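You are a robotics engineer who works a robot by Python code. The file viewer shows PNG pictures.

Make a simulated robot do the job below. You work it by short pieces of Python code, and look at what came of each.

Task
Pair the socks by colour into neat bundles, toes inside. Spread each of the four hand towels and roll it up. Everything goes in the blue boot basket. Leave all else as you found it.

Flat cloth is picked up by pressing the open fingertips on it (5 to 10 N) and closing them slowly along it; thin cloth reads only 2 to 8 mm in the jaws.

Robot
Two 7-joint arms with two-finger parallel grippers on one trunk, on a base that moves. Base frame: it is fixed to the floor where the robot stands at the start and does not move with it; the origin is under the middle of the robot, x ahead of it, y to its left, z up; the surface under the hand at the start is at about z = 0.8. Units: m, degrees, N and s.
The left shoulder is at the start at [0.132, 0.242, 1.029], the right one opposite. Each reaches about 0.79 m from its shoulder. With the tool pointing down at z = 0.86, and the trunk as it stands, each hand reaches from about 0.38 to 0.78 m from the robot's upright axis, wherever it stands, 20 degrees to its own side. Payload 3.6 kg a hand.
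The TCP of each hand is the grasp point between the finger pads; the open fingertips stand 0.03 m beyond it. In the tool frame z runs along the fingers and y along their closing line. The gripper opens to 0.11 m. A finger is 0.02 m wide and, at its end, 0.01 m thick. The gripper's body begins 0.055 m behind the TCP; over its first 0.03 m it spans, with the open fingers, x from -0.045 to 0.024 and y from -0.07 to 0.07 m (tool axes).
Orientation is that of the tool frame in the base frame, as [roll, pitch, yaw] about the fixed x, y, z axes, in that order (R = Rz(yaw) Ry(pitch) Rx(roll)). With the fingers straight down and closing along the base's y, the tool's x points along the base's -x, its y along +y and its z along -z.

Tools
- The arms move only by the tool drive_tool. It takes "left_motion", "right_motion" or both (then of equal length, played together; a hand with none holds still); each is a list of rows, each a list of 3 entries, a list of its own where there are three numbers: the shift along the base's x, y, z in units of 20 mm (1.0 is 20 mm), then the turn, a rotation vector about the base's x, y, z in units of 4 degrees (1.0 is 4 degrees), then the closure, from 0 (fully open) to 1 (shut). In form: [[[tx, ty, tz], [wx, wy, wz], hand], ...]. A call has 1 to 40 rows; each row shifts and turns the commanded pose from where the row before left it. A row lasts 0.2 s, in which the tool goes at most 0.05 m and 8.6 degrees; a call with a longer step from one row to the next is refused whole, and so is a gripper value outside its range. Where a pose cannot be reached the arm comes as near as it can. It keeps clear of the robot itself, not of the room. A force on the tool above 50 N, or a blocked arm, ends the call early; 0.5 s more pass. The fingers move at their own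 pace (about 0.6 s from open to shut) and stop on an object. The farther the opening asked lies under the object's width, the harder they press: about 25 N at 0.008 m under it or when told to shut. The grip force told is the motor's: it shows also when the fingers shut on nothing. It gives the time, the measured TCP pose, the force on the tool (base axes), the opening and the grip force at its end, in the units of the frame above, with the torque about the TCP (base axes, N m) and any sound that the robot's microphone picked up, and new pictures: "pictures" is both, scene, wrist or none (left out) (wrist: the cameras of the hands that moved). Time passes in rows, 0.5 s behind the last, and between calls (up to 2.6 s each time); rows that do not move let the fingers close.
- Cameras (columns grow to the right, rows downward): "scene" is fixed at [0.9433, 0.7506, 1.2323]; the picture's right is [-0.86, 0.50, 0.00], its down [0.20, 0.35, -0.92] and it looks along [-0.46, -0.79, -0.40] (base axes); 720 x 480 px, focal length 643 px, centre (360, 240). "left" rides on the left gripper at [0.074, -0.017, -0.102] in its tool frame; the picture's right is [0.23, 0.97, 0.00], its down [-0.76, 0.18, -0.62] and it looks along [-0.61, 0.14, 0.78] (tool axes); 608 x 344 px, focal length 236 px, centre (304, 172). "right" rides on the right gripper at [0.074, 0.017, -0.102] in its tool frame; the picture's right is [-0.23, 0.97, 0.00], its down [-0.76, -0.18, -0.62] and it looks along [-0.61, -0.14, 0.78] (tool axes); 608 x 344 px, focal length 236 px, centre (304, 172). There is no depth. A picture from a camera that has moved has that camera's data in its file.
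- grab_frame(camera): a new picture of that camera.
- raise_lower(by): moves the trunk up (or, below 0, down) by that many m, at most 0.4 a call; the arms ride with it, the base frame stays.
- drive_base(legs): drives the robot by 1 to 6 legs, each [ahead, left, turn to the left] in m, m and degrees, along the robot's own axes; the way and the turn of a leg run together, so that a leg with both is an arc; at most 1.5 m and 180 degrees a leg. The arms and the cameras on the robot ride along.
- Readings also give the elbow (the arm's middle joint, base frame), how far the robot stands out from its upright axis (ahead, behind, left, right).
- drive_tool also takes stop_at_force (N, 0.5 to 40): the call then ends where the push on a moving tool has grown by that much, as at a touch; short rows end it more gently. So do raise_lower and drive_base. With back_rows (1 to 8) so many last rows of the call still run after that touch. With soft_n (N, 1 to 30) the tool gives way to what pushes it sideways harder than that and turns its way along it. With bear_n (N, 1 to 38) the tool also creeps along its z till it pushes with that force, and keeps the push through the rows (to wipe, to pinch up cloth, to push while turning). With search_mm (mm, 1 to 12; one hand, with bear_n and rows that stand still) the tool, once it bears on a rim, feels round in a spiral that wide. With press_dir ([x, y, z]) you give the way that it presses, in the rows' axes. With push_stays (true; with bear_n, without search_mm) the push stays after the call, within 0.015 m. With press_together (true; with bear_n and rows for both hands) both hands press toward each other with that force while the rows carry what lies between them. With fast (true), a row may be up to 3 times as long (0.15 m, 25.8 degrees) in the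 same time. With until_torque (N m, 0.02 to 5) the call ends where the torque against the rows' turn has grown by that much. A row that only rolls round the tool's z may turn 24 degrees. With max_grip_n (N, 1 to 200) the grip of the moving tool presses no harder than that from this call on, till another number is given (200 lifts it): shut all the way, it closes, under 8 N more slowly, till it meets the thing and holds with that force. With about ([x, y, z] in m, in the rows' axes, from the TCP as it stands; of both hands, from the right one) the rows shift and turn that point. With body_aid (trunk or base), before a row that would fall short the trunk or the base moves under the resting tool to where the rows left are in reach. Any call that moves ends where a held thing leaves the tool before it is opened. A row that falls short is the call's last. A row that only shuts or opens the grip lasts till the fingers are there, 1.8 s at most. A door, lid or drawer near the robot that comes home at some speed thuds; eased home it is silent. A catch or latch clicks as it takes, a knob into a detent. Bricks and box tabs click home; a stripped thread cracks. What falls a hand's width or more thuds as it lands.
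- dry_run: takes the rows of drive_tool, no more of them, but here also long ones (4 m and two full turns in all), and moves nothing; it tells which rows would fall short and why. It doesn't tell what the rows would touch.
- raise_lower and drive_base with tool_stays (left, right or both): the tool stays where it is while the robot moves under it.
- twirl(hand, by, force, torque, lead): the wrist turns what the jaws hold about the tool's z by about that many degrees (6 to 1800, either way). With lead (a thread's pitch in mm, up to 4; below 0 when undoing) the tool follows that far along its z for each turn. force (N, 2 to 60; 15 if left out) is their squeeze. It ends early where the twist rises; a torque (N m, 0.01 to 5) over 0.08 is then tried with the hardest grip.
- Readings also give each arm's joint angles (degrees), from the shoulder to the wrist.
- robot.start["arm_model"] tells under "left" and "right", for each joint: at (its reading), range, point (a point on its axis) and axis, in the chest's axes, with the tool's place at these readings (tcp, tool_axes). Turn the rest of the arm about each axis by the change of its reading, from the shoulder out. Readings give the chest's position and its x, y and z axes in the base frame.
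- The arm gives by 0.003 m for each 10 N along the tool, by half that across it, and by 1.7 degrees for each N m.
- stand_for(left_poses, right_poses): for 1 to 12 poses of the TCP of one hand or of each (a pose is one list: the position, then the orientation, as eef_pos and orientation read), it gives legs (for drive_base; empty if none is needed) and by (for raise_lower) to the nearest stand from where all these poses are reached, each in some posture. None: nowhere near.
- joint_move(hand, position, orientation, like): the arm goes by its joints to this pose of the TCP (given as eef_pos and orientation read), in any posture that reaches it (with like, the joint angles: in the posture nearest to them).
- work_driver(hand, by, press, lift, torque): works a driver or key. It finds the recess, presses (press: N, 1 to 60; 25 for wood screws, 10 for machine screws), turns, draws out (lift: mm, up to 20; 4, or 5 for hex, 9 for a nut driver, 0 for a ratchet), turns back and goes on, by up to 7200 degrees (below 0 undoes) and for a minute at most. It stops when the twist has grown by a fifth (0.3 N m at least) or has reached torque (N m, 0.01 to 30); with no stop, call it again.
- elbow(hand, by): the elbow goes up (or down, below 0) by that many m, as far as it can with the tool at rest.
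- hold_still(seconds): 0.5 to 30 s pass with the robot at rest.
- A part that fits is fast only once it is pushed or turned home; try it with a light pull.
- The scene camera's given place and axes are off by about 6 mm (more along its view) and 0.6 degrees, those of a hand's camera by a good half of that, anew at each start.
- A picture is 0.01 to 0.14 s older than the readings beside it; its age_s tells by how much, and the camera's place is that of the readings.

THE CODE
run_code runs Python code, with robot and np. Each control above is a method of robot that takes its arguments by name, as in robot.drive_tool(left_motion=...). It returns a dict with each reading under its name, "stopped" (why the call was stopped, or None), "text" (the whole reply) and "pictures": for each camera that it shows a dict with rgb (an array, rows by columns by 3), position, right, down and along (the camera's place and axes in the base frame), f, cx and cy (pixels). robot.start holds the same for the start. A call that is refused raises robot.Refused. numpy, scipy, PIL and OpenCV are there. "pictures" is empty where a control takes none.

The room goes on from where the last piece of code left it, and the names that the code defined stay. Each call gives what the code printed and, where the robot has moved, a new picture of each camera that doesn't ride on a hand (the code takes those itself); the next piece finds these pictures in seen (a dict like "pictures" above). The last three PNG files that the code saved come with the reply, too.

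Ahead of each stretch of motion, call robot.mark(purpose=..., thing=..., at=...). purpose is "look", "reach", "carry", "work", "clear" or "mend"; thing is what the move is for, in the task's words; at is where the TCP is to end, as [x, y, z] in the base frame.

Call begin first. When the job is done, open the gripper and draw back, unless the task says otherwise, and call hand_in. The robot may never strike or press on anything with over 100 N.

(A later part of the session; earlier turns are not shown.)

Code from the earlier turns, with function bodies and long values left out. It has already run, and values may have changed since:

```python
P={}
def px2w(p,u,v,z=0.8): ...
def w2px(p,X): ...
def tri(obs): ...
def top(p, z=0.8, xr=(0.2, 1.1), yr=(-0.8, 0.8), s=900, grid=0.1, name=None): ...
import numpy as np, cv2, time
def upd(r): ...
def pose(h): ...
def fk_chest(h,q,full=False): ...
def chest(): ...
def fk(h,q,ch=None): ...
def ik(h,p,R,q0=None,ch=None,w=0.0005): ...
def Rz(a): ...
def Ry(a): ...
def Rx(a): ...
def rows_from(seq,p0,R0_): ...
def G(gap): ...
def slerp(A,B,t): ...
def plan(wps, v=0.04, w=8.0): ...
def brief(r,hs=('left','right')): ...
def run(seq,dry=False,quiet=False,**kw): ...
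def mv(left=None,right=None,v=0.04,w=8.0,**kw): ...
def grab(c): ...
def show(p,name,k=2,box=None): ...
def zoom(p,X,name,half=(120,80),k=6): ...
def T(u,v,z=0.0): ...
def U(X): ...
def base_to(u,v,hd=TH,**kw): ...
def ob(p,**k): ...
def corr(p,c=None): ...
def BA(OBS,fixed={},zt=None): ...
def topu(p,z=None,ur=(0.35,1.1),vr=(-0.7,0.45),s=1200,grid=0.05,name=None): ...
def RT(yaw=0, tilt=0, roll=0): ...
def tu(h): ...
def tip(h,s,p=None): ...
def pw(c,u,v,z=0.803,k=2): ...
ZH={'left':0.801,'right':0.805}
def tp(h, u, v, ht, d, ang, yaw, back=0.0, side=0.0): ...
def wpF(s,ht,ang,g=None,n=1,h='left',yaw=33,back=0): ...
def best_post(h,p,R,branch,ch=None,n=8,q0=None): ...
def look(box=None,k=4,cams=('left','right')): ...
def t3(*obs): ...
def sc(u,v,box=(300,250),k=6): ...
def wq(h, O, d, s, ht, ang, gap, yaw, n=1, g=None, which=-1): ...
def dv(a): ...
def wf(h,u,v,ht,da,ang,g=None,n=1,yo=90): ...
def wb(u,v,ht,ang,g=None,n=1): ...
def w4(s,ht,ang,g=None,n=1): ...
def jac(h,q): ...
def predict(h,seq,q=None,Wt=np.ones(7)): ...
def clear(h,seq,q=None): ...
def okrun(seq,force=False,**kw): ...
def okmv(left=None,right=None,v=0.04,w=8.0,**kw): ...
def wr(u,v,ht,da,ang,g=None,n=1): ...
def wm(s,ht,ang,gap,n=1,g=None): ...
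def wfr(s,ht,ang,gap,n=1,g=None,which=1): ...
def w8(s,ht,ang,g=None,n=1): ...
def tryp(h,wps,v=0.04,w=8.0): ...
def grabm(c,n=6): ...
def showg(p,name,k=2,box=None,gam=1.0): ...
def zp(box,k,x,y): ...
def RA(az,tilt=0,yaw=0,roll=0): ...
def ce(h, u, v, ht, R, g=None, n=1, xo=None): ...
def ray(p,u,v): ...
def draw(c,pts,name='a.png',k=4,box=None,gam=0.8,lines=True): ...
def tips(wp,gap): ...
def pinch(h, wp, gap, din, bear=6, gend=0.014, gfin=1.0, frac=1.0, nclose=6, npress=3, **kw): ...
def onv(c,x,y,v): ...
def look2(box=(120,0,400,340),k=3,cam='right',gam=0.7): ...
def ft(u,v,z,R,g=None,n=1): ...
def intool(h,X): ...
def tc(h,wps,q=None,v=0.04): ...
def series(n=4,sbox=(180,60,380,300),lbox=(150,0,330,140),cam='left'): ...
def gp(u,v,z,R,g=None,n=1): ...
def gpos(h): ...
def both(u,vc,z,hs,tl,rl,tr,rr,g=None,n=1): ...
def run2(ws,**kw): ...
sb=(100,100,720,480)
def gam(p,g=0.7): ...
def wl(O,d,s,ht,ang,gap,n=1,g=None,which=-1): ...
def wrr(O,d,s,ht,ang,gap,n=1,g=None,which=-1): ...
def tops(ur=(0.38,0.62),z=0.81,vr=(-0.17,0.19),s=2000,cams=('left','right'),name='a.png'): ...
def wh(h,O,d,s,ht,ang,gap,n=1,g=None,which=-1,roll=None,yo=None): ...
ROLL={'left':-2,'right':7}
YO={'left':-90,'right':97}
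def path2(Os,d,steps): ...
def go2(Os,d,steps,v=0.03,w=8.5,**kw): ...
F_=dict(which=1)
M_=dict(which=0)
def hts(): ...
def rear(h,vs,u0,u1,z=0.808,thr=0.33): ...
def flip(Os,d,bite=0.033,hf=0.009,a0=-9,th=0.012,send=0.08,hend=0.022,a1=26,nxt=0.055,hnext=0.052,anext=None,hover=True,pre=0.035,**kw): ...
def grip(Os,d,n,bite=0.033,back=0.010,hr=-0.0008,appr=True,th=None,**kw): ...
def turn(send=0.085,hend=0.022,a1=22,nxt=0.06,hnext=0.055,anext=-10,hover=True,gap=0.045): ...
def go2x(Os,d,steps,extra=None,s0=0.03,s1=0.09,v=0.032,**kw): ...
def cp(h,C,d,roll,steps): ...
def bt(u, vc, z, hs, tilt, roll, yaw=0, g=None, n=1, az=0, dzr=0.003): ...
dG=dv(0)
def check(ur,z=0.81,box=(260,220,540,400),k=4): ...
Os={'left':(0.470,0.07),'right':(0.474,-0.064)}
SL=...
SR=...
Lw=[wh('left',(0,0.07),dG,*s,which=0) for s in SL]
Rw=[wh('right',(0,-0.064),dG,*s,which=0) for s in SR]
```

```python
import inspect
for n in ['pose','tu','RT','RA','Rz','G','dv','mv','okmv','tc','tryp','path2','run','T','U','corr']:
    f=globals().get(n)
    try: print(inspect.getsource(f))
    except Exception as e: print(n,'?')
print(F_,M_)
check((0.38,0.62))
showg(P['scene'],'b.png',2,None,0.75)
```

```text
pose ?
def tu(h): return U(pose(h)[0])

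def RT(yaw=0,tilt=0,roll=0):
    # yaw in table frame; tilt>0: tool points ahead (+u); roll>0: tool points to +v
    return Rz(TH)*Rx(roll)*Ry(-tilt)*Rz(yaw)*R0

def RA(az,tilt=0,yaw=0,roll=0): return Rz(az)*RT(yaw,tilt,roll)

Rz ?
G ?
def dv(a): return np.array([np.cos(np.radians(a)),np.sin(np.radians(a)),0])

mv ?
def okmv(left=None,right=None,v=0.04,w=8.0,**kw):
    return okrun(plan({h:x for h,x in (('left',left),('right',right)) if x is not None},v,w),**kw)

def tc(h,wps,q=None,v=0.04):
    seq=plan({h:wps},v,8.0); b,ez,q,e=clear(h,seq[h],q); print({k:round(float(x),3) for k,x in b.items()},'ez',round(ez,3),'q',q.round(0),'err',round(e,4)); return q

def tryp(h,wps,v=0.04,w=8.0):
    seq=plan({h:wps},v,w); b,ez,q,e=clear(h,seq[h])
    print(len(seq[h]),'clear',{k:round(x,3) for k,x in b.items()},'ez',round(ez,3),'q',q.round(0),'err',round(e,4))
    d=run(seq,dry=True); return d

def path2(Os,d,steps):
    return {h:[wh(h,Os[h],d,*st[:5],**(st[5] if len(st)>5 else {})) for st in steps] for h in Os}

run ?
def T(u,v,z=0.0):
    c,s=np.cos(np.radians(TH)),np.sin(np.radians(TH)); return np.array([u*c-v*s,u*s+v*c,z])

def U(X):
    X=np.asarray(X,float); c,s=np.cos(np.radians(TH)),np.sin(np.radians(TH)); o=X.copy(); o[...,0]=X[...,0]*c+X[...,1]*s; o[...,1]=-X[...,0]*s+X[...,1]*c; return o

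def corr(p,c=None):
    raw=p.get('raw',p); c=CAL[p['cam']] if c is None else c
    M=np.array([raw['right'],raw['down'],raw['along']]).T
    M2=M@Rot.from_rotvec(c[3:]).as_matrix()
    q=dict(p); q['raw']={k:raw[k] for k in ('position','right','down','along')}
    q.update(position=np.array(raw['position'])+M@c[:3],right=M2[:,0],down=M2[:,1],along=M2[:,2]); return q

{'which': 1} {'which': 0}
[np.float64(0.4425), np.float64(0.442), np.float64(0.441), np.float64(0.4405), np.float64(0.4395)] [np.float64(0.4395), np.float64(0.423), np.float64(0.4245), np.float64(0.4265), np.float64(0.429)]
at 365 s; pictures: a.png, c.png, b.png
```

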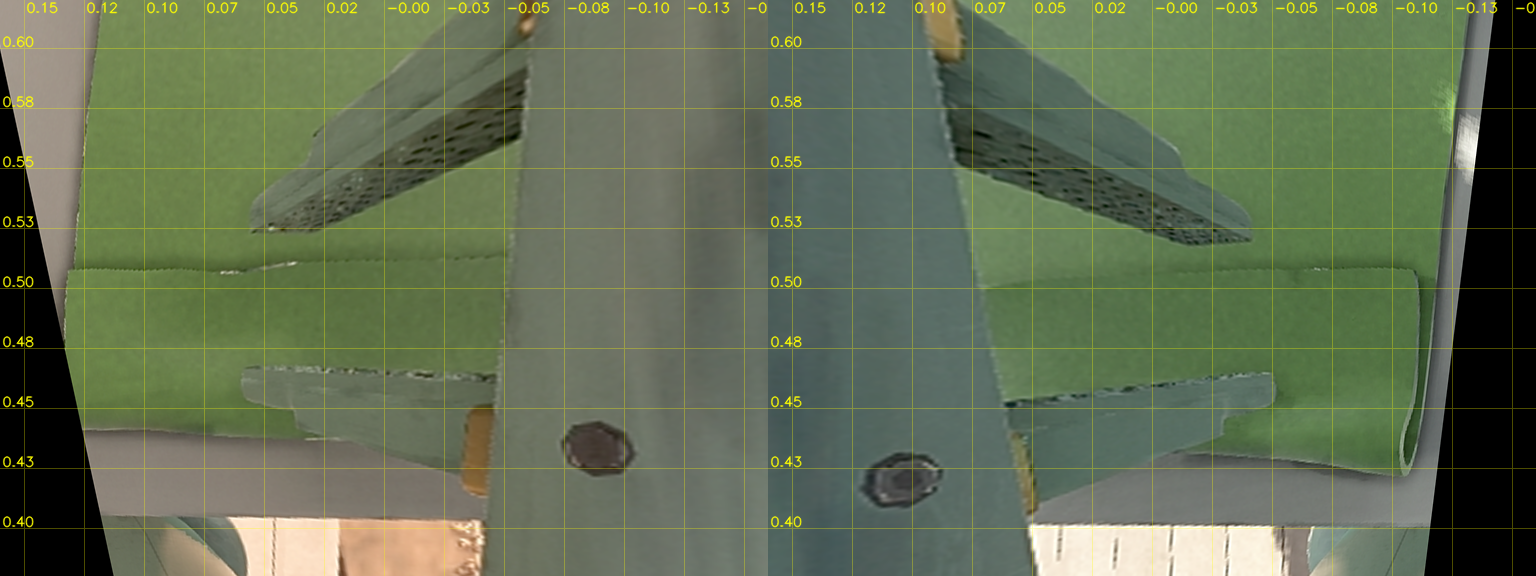

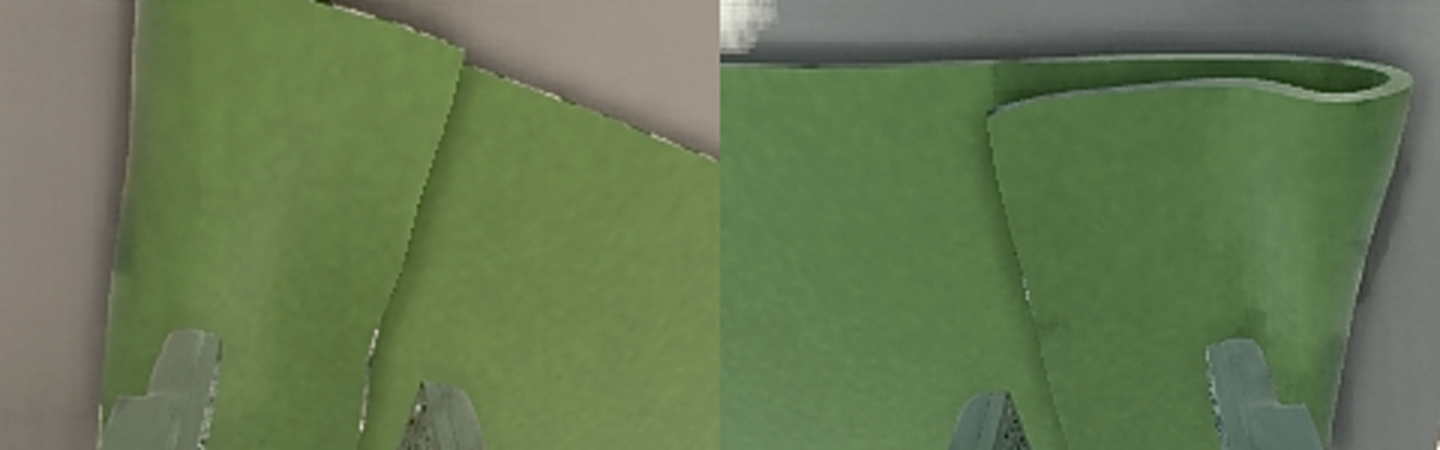

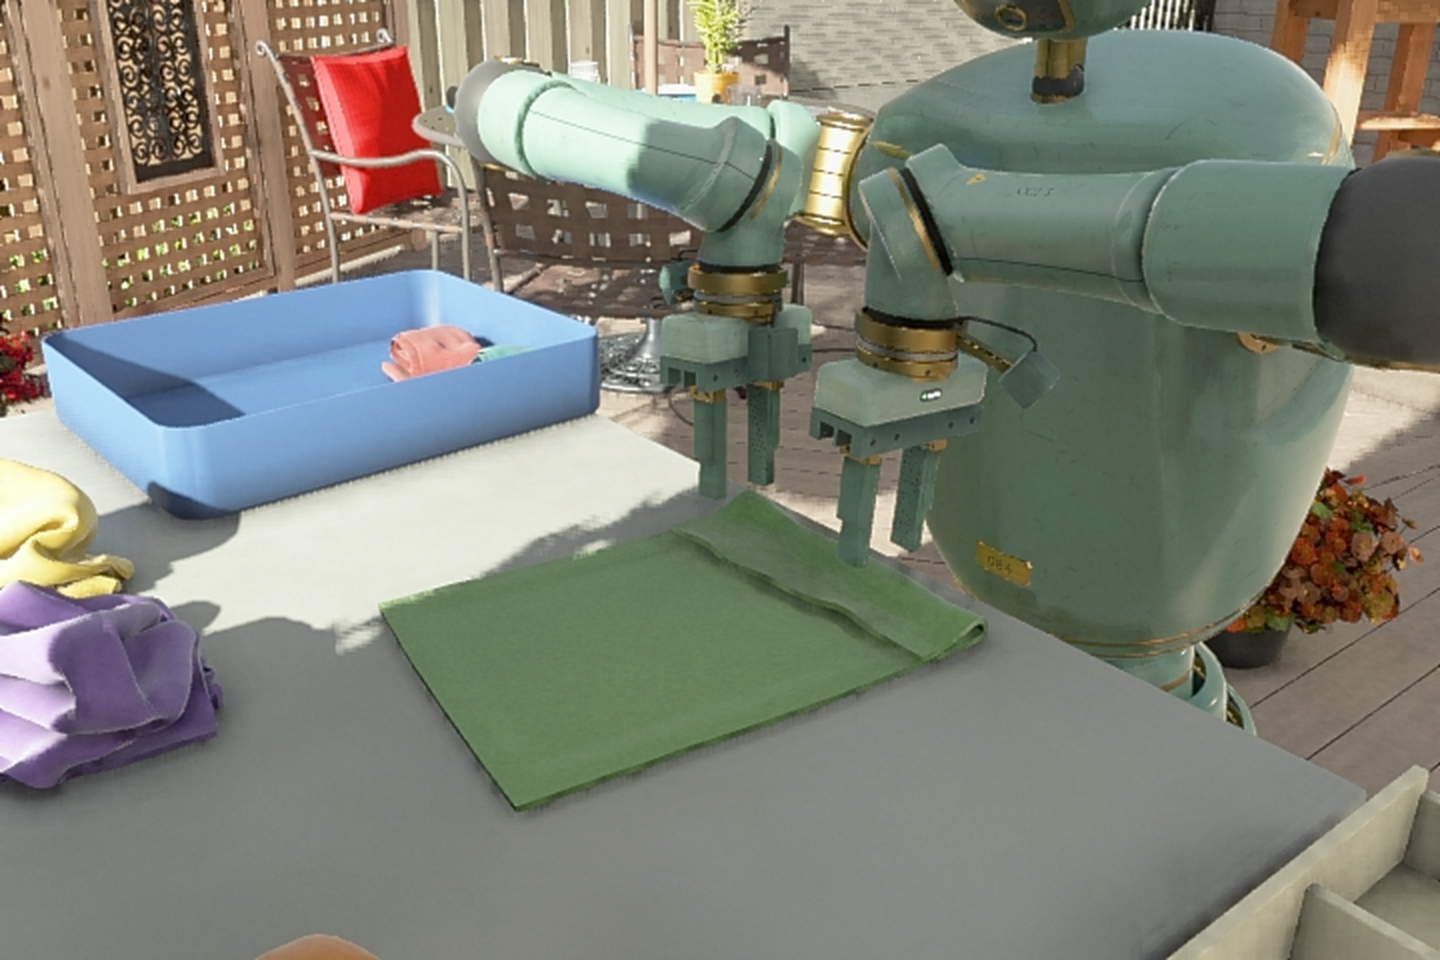

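```python
def corners(wp,gap):
    p,R=wp[0],wp[1]; out=[]
    for s in (1,-1):
        out.append(U(np.array([p+R.apply([x,s*(gap/2+y),0.03]) for x,y in ((-0.009,0),(0.009,0),(0.009,0.0085),(-0.009,0.0085))])))
    out.sort(key=lambda c:c[:,0].mean()); return out
from scipy.optimize import brentq
def w2f(h,v,ur,hr,uf,hf,n=1,g=None,az=0):
    # inner tip corners at ur / uf, lowest corners of the two fingers at hr / hf
    def mk(a):
        gap=(uf-ur)/np.cos(np.radians(a)); return wh(h,(0,v),dv(az),ur,0,a,gap,n,g),gap
    def f(a):
        w,gap=mk(a); c=corners(w,gap); return (c[0][:,2].min()-c[1][:,2].min())-(hr-hf)
    a=brentq(f,-60,60); w,gap=mk(a); c=corners(w,gap)
    p=w[0]+np.array([0,0,ZH[h]+hr-c[0][:,2].min()])
    return (p,w[1],w[2],w[3])
hts()
VV={'left':0.07,'right':-0.064}
W={h:[w2f(h,VV[h],0.498,0.018,0.514,0.0145,1),w2f(h,VV[h],0.498,0.005,0.514,0.0015,3)] for h in VV}
for h in W: tc(h,W[h])
robot.mark(purpose='work',thing='green hand towel',at=list(W['right'][-1][0]))
r=okmv(left=W['left'],right=W['right'],v=0.02)
hts()
print(r['text'][:1500])
```

```text
left rear [0.4642 0.0692 0.0498] front [0.5038 0.0692 0.0526]
right rear [ 0.4648 -0.0672  0.049 ] front [ 0.5046 -0.0631  0.0521]
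{'table': 0.163, 'basket': 0.411, 'tray': 0.138} ez 1.058 q [115.  30. -99. 117. 131. -98.  25.] err 0.0
{'table': 0.165, 'basket': 0.115, 'tray': 0.44} ez 1.054 q [ 114.   27.  -97.  114. -106.   94.  140.] err 0.0
left clear {'table': np.float64(0.163), 'basket': np.float64(0.411), 'tray': np.float64(0.138)} elbow zmin 1.058
right clear {'table': np.float64(0.165), 'basket': np.float64(0.114), 'tray': np.float64(0.44)} elbow zmin 1.054
DRY 6 every row is in reach
t=366.2 stopped=None
 left: [0.4939, 0.1467, 0.8357] [-171.8, 2.2, 98.9] F=[0.1, 0.0, 0.6] gap=0.0158 gf=0.1 q=[115.6, 30.4, -98.6, 116.8, 131.5, -97.5, 24.7]
 right: [0.5146, 0.01, 0.8394] [172.0, 6.9, -75.5] F=[-0.8, 0.9, 1.9] gap=0.0162 gf=0.1 q=[115.3, 27.0, -97.7, 114.3, -105.0, 93.2, 140.6]
 left joints allow a turn about the tool's z of: [240.0, -190.0] | right joints allow a turn about the tool's z of: [30.0, -310.0]
left rear [0.4982 0.07   0.0062] front [0.5138 0.07   0.0039]
right rear [ 0.4978 -0.0649  0.007 ] front [ 0.5138 -0.063   0.0048]
clock: 366.2
left_eef_pos: [0.4939, 0.1467, 0.8357]
left_orientation: [-171.8, 2.2, 98.9]
left_wrist_force: [0.1, 0.0, 0.6]
left_torque: [0.0, -0.03, -0.01]
left_finger_gap: 0.0158
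left_grip_force: 0.1
left_joint angles: [115.6, 30.4, -98.6, 116.8, 131.5, -97.5, 24.7]
left_elbow: [0.429, 0.431, 1.0589]
right_eef_pos: [0.5146, 0.01, 0.8394]
right_orientation: [172.0, 6.9, -75.5]
right_wrist_force: [-0.8, 0.9, 1.9]
right_torque: [0.01, -0.08, 0.0]
right_finger_gap: 0.0162
right_grip_force: 0.1
right_joint angles: [115.3, 27.0, -97.7, 114.3, -105.0, 93.2, 140.6]
right_elbow: [0.5409, -0.2931, 1.0579]
left joints allow a turn about the tool's z of: [240.0, -190.0]
right joints allow a turn about the tool's z of: [30.0, -310.0]
trunk travel left (down, up): [-0.147, 0.616]
robot x, y, heading: [0.072, 0.001, 8.2]
stands out: [0.53, 0.32, 0.44, 0.42]
chest position: [0.1849, 0.0168, 1.0335]
chest axes: [[0.9386, 0.1359, -0.317], [-0.1434, 0.9897, -0.0001], [0.3137, 0.0455, 0.9484]]
at 366 s; pictures: scene
```

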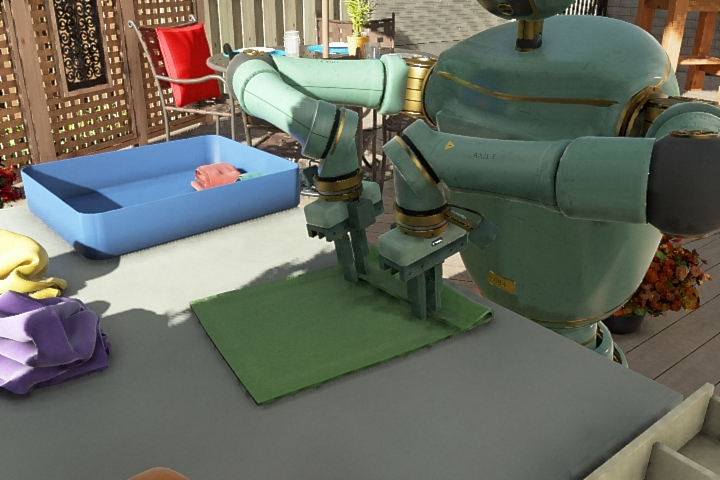

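```python
check((0.40,0.58),0.807)
```

```text
[np.float64(0.4425), np.float64(0.443), np.float64(0.4415), np.float64(0.4405), np.float64(0.439)] [np.float64(0.443), np.float64(0.4195), np.float64(0.422), np.float64(0.4235), np.float64(0.427)]
at 366 s; pictures: a.png, b.png, c.png
```

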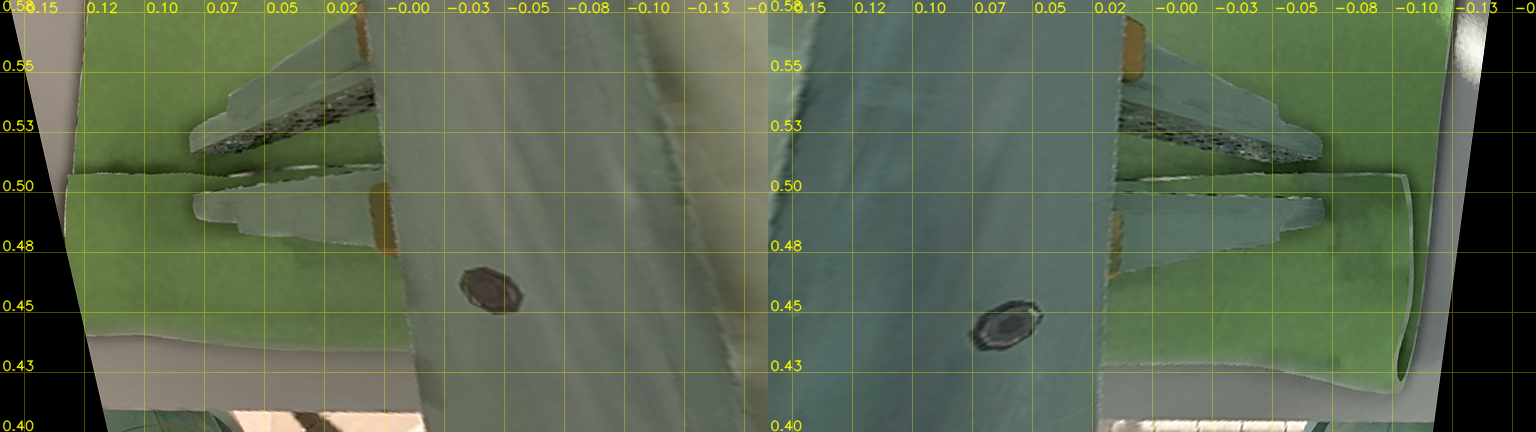

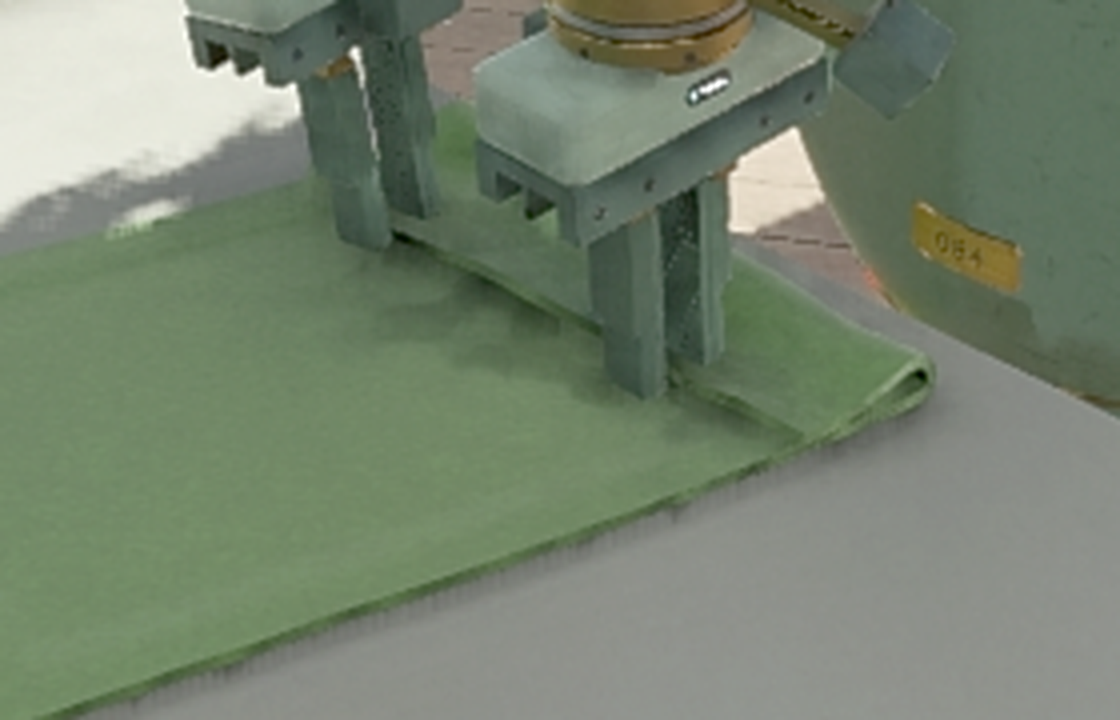

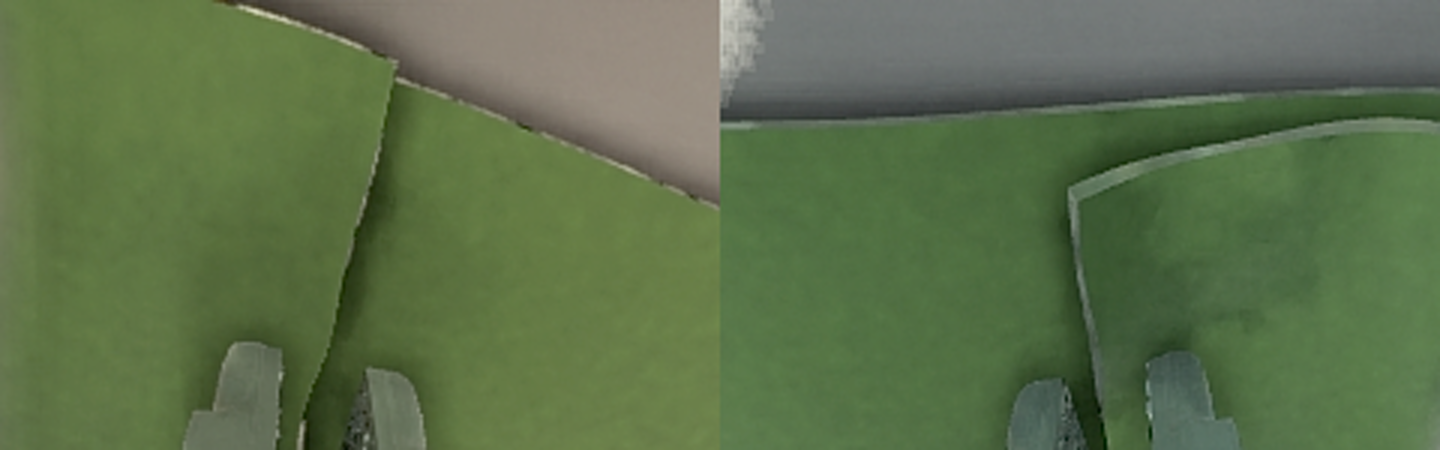

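```python
E={'left':(0.458,0.519),'right':(0.456,0.535)}
W={}
for h in VV:
    W[h]=[w2f(h,VV[h],0.498,0.005,0.514,0.0013,3)]
    for t in (0.12,0.3,0.55,0.8,1.0):
        W[h].append(w2f(h,VV[h],0.498+t*(E[h][0]-0.498),0.005,0.514+t*(E[h][1]-0.514),0.0013,2))
r=okmv(left=W['left'],right=W['right'],v=0.02,bear_n=4,press_dir=[0,0,-1])
hts(); print(r['left_torque'],r['right_torque'])
check((0.38,0.58),0.807)
```

```text
left clear {'table': np.float64(0.162), 'basket': np.float64(0.411), 'tray': np.float64(0.138)} elbow zmin 1.057
right clear {'table': np.float64(0.165), 'basket': np.float64(0.117), 'tray': np.float64(0.44)} elbow zmin 1.057
DRY 13 every row is in reach
t=369.3 stopped=None
 left: [0.4741, 0.1439, 0.8345] [-177.1, 1.9, 98.3] F=[1.1, 0.8, 3.6] gap=0.0605 gf=0.1 q=[116.9, 30.8, -99.3, 124.5, 124.9, -95.6, 31.3]
 right: [0.5024, 0.0079, 0.8387] [177.3, 6.3, -75.5] F=[0.1, -1.2, 4.3] gap=0.0785 gf=0.1 q=[116.0, 27.6, -97.8, 120.7, -110.5, 91.7, 148.1]
 left joints allow a turn about the tool's z of: [240.0, -190.0] | right joints allow a turn about the tool's z of: [60.0, -320.0]
left rear [0.4586 0.0706 0.0051] front [0.519  0.0702 0.002 ]
right rear [ 0.4572 -0.0684  0.0068] front [ 0.5352 -0.06    0.0031]
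[0.02, -0.08, 0.0] [-0.04, -0.15, -0.01]
[np.float64(0.4265), np.float64(0.4265), np.float64(0.4265), np.float64(0.426), np.float64(0.424)] [np.float64(0.5285), np.float64(0.412), np.float64(0.4125), np.float64(0.4145), np.float64(0.4155)]
at 369 s; pictures: scene, a.png, b.png, c.png
```

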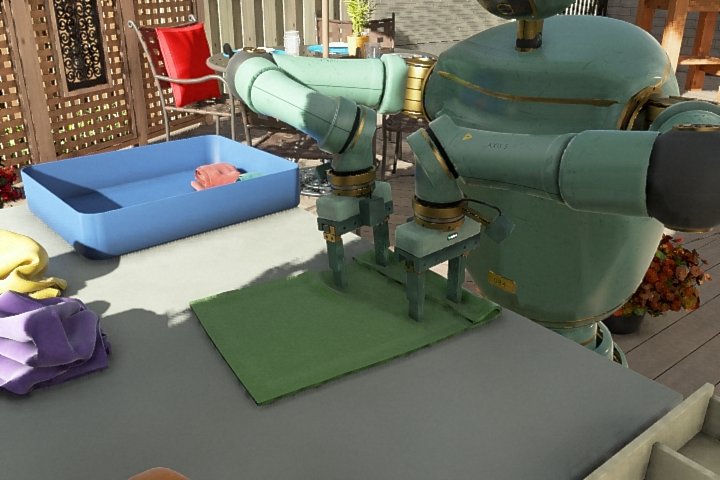

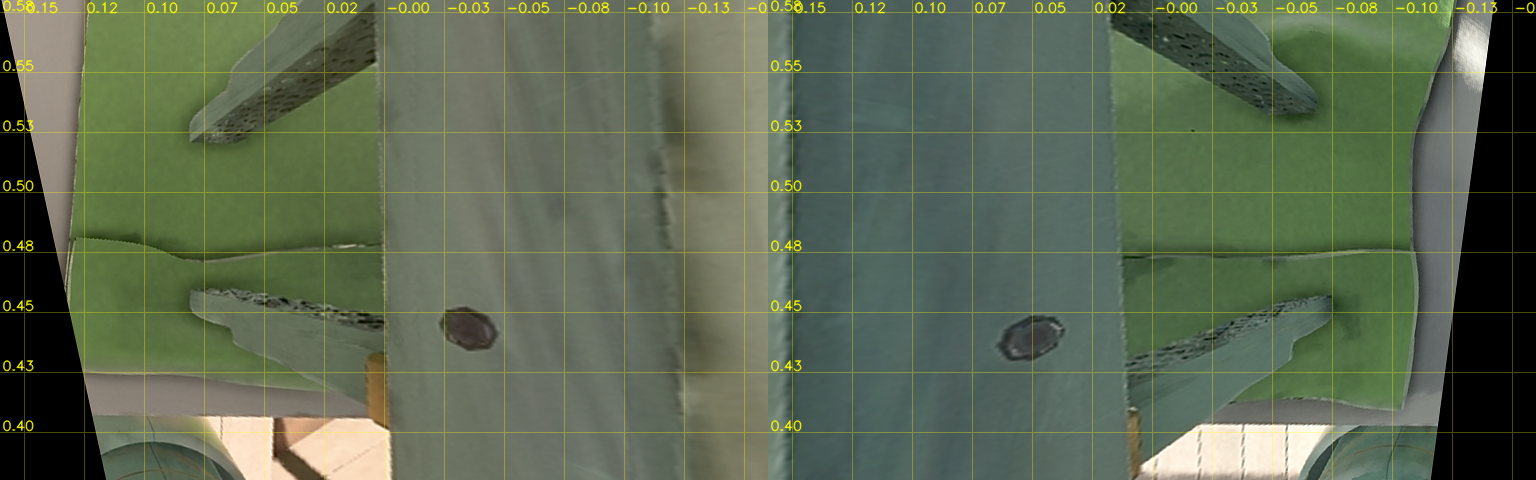

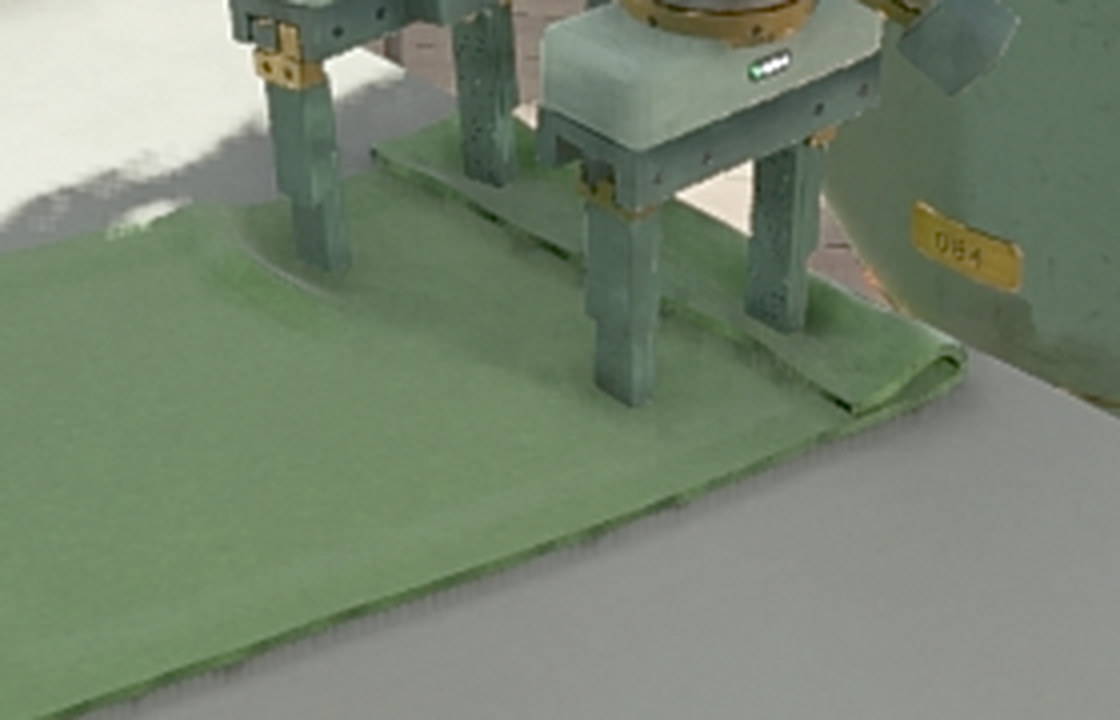

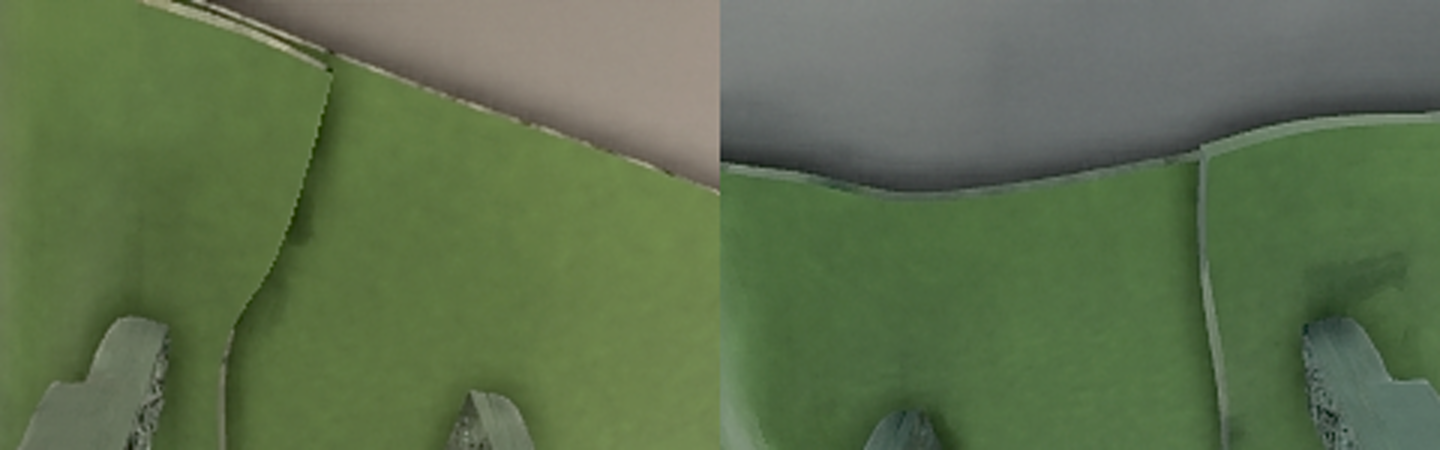

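```python
E2={'left':(0.443,0.519),'right':(0.428,0.533)}
H0={'left':0.0044,'right':0.0053}
W={h:[w2f(h,VV[h],E[h][0]+t*(E2[h][0]-E[h][0]),H0[h],E[h][1]+t*(E2[h][1]-E[h][1]),H0[h]-0.0037,2) for t in (0.3,0.65,1.0)] for h in VV}
r=okmv(left=W['left'],right=W['right'],v=0.02,bear_n=4,press_dir=[0,0,-1])
hts(); print(r['left_torque'],r['right_torque'])
check((0.38,0.58),0.807)
```

```text
left clear {'table': np.float64(0.164), 'basket': np.float64(0.412), 'tray': np.float64(0.142)} elbow zmin 1.064
right clear {'table': np.float64(0.167), 'basket': np.float64(0.119), 'tray': np.float64(0.441)} elbow zmin 1.061
DRY 6 every row is in reach
t=371.0 stopped=None
 left: [0.4673, 0.1425, 0.8344] [-177.5, 2.2, 98.7] F=[1.1, 0.5, 3.8] gap=0.0756 gf=0.0 q=[117.0, 31.0, -99.4, 126.3, 124.0, -95.0, 33.0]
 right: [0.4868, 0.0063, 0.8382] [178.4, 6.3, -75.4] F=[1.3, -0.3, 4.5] gap=0.1048 gf=0.0 q=[115.9, 27.7, -97.5, 124.5, -112.3, 91.5, 152.2]
 left joints allow a turn about the tool's z of: [240.0, -190.0] | right joints allow a turn about the tool's z of: [20.0, -330.0]
left rear [0.4443 0.0699 0.0051] front [0.5198 0.0699 0.0018]
right rear [ 0.429  -0.069   0.0058] front [ 0.5332 -0.0577  0.0029]
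[0.05, -0.1, -0.01] [0.04, -0.09, 0.01]
[np.float64(0.418), np.float64(0.4175), np.float64(0.4165), np.float64(0.4165), np.float64(0.416)] [np.float64(0.527), np.float64(0.41), np.float64(0.41), np.float64(0.41), np.float64(0.4295)]
at 372 s; pictures: scene, a.png, b.png, c.png
```

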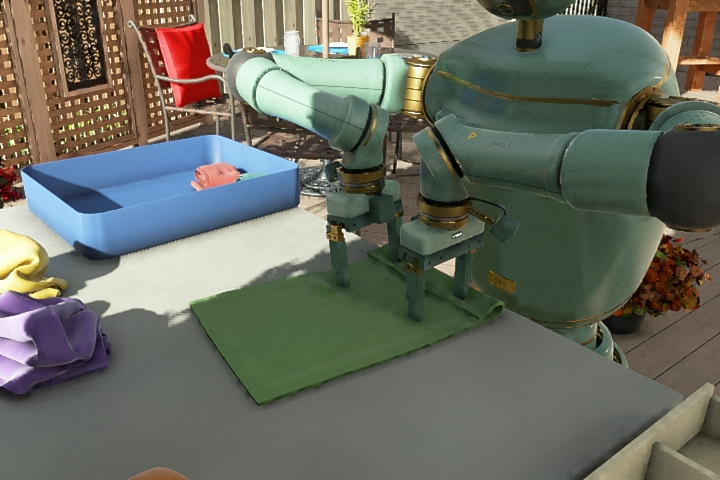

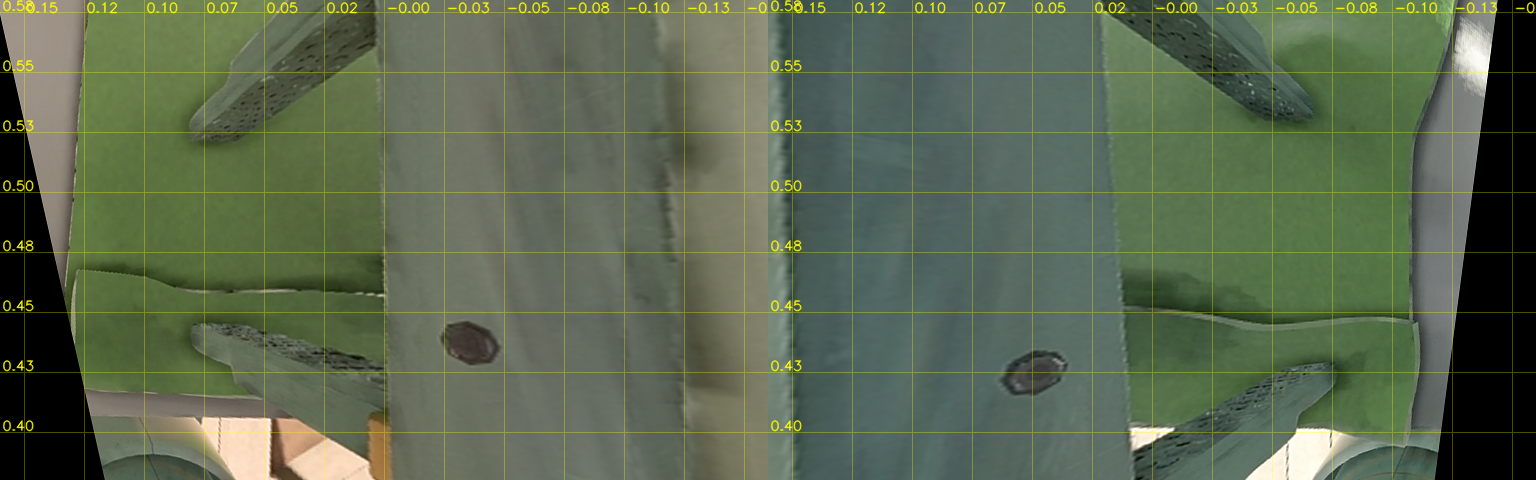

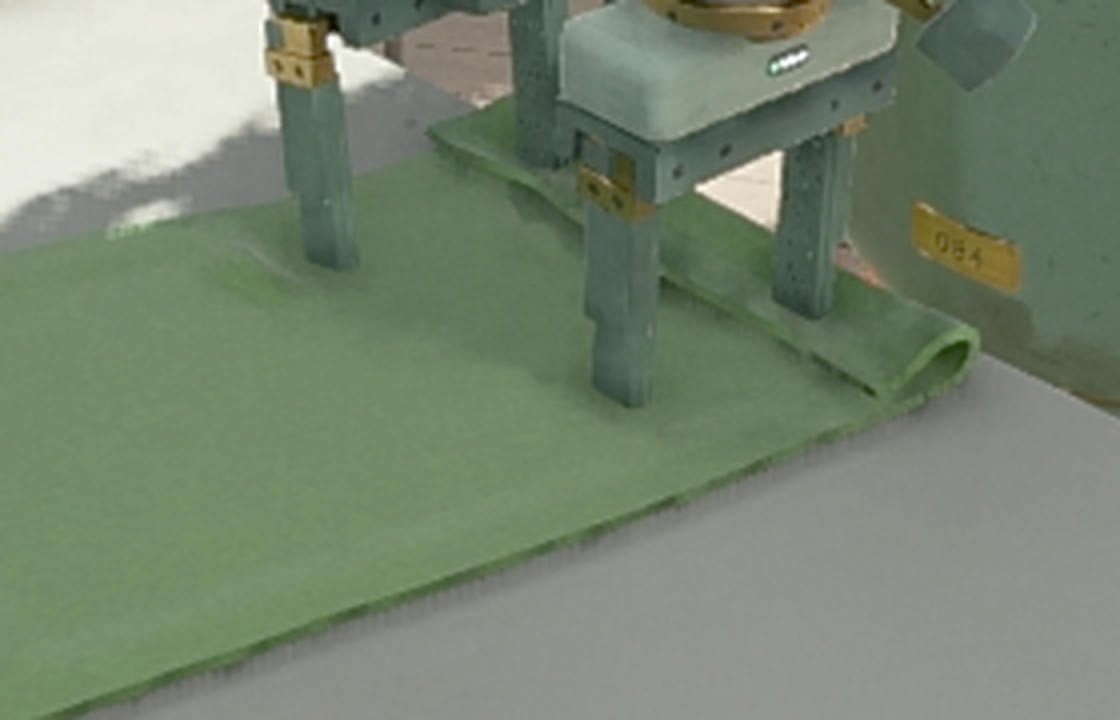

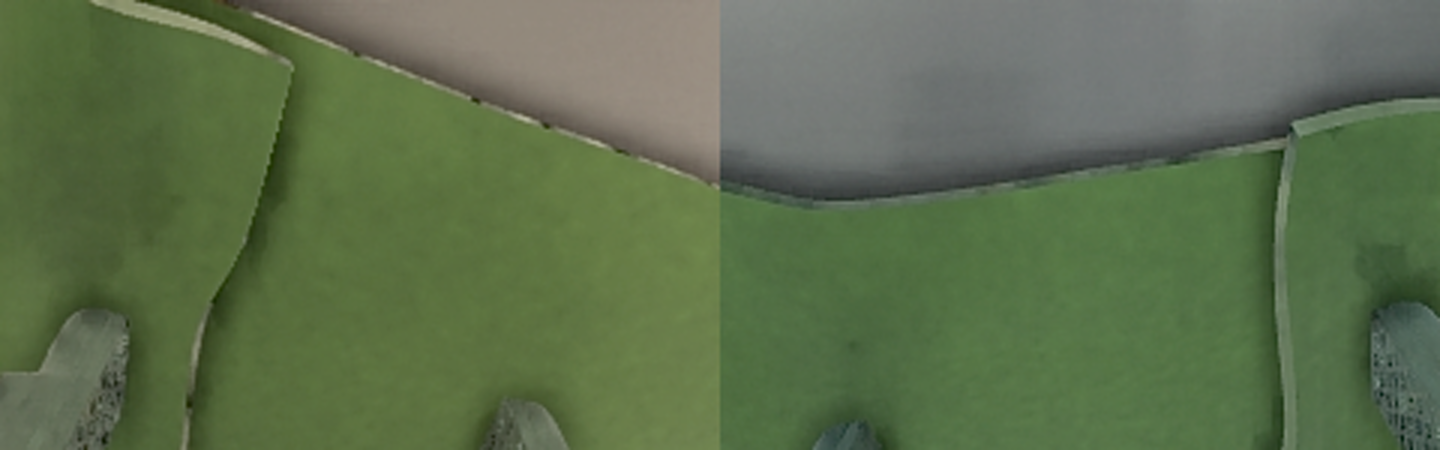

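```python
d=dv(-7.5)
Os={'left':(0.416,0.072),'right':(0.398,-0.056)}
cur={h:pose(h) for h in Os}
for yo,ro in ((96,6),(100,6),(103,6),(100,10),(100,2)):
    YO['right']=yo; ROLL['right']=ro
    W=path2(Os,d,[(0.032,0.032,-6,0.043,1,F_),(0.032,0.005,-6,0.043,1,F_),(0.032,0.005,-12,0.012,1,F_)])
    print(yo,ro); tc('right',W['right'][:2]); tc('right',W['right'])
YO['right']=100; ROLL['right']=6
tc('left',W['left'])
```

```text
96 6
{'table': 0.118, 'basket': 0.048, 'tray': 0.432} ez 0.978 q [  98.   21.  -83.  142. -144.  122.  168.] err 0.0
{'table': 0.118, 'basket': 0.048, 'tray': 0.431} ez 0.978 q [ 102.   20.  -86.  143. -148.  123.  170.] err 0.0
100 6
{'table': 0.15, 'basket': 0.078, 'tray': 0.432} ez 1.01 q [ 105.   21.  -88.  142. -137.  113.  171.] err 0.0
{'table': 0.15, 'basket': 0.078, 'tray': 0.431} ez 1.01 q [ 106.   20.  -89.  143. -143.  116.  171.] err 0.0
103 6
{'table': 0.166, 'basket': 0.097, 'tray': 0.432} ez 1.029 q [ 109.   21.  -91.  142. -133.  107.  171.] err 0.0
{'table': 0.164, 'basket': 0.097, 'tray': 0.431} ez 1.029 q [ 109.   20.  -92.  143. -140.  112.  171.] err 0.0
100 10
{'table': 0.154, 'basket': 0.081, 'tray': 0.426} ez 1.014 q [ 106.   22.  -89.  138. -135.  106.  171.] err 0.0285
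{'table': 0.154, 'basket': 0.081, 'tray': 0.421} ez 1.014 q [ 106.   20.  -90.  138. -142.  109.  171.] err 0.0325
100 2
{'table': 0.16, 'basket': 0.092, 'tray': 0.418} ez 1.02 q [ 107.   18.  -89.  139. -134.  114.  170.] err 0.0
{'table': 0.16, 'basket': 0.092, 'tray': 0.417} ez 1.02 q [ 110.   17.  -92.  140. -139.  115.  172.] err 0.0
{'table': 0.16, 'basket': 0.415, 'tray': 0.154} ez 1.077 q [ 120.   28. -102.  144.  108.  -96.   49.] err 0.0
at 372 s; pictures: none, as the robot has not moved
```

```python
YO['right']=101; ROLL['right']=4
W=path2(Os,d,[(0.032,0.030,-6,0.043,3,F_)])
for h in W:
    p,R=pose(h)[:2]; W[h].insert(0,(p+T(-0.002,0,0.024),R,None,2))
robot.mark(purpose='work',thing='green hand towel',at=list(W['right'][-1][0]))
r=okmv(left=W['left'],right=W['right'],v=0.03)
hts()
check((0.37,0.55),0.809)
```

```text
left clear {'table': np.float64(0.176), 'basket': np.float64(0.416), 'tray': np.float64(0.149)} elbow zmin 1.073
right clear {'table': np.float64(0.169), 'basket': np.float64(0.099), 'tray': np.float64(0.434)} elbow zmin 1.03
DRY 5 every row is in reach
t=373.2 stopped=None
 left: [0.4077, 0.1349, 0.8574] [174.1, 1.9, 91.2] F=[0.2, -0.2, -0.3] gap=0.0424 gf=0.0 q=[123.5, 28.9, -98.4, 142.5, 119.3, -94.2, 44.5]
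 right: [0.4094, 0.0013, 0.8607] [-173.3, 2.7, -78.1] F=[-0.2, -0.2, 0.2] gap=0.043 gf=0.0 q=[112.7, 19.7, -87.8, 140.7, -127.1, 109.3, 172.4]
 left joints allow a turn about the tool's z of: [260.0, -160.0] | right joints allow a turn about the tool's z of: [30.0, -230.0]
left rear [0.4053 0.0737 0.0244] front [0.4471 0.0684 0.0288]
right rear [ 0.3871 -0.0594  0.0244] front [ 0.4297 -0.0572  0.0294]
[np.float64(0.4205), np.float64(0.4185), np.float64(0.418), np.float64(0.4175), np.float64(0.417)] [np.float64(0.41), np.float64(0.41), np.float64(0.41), np.float64(0.41), np.float64(0.41)]
at 373 s; pictures: scene, a.png, b.png, c.png
```

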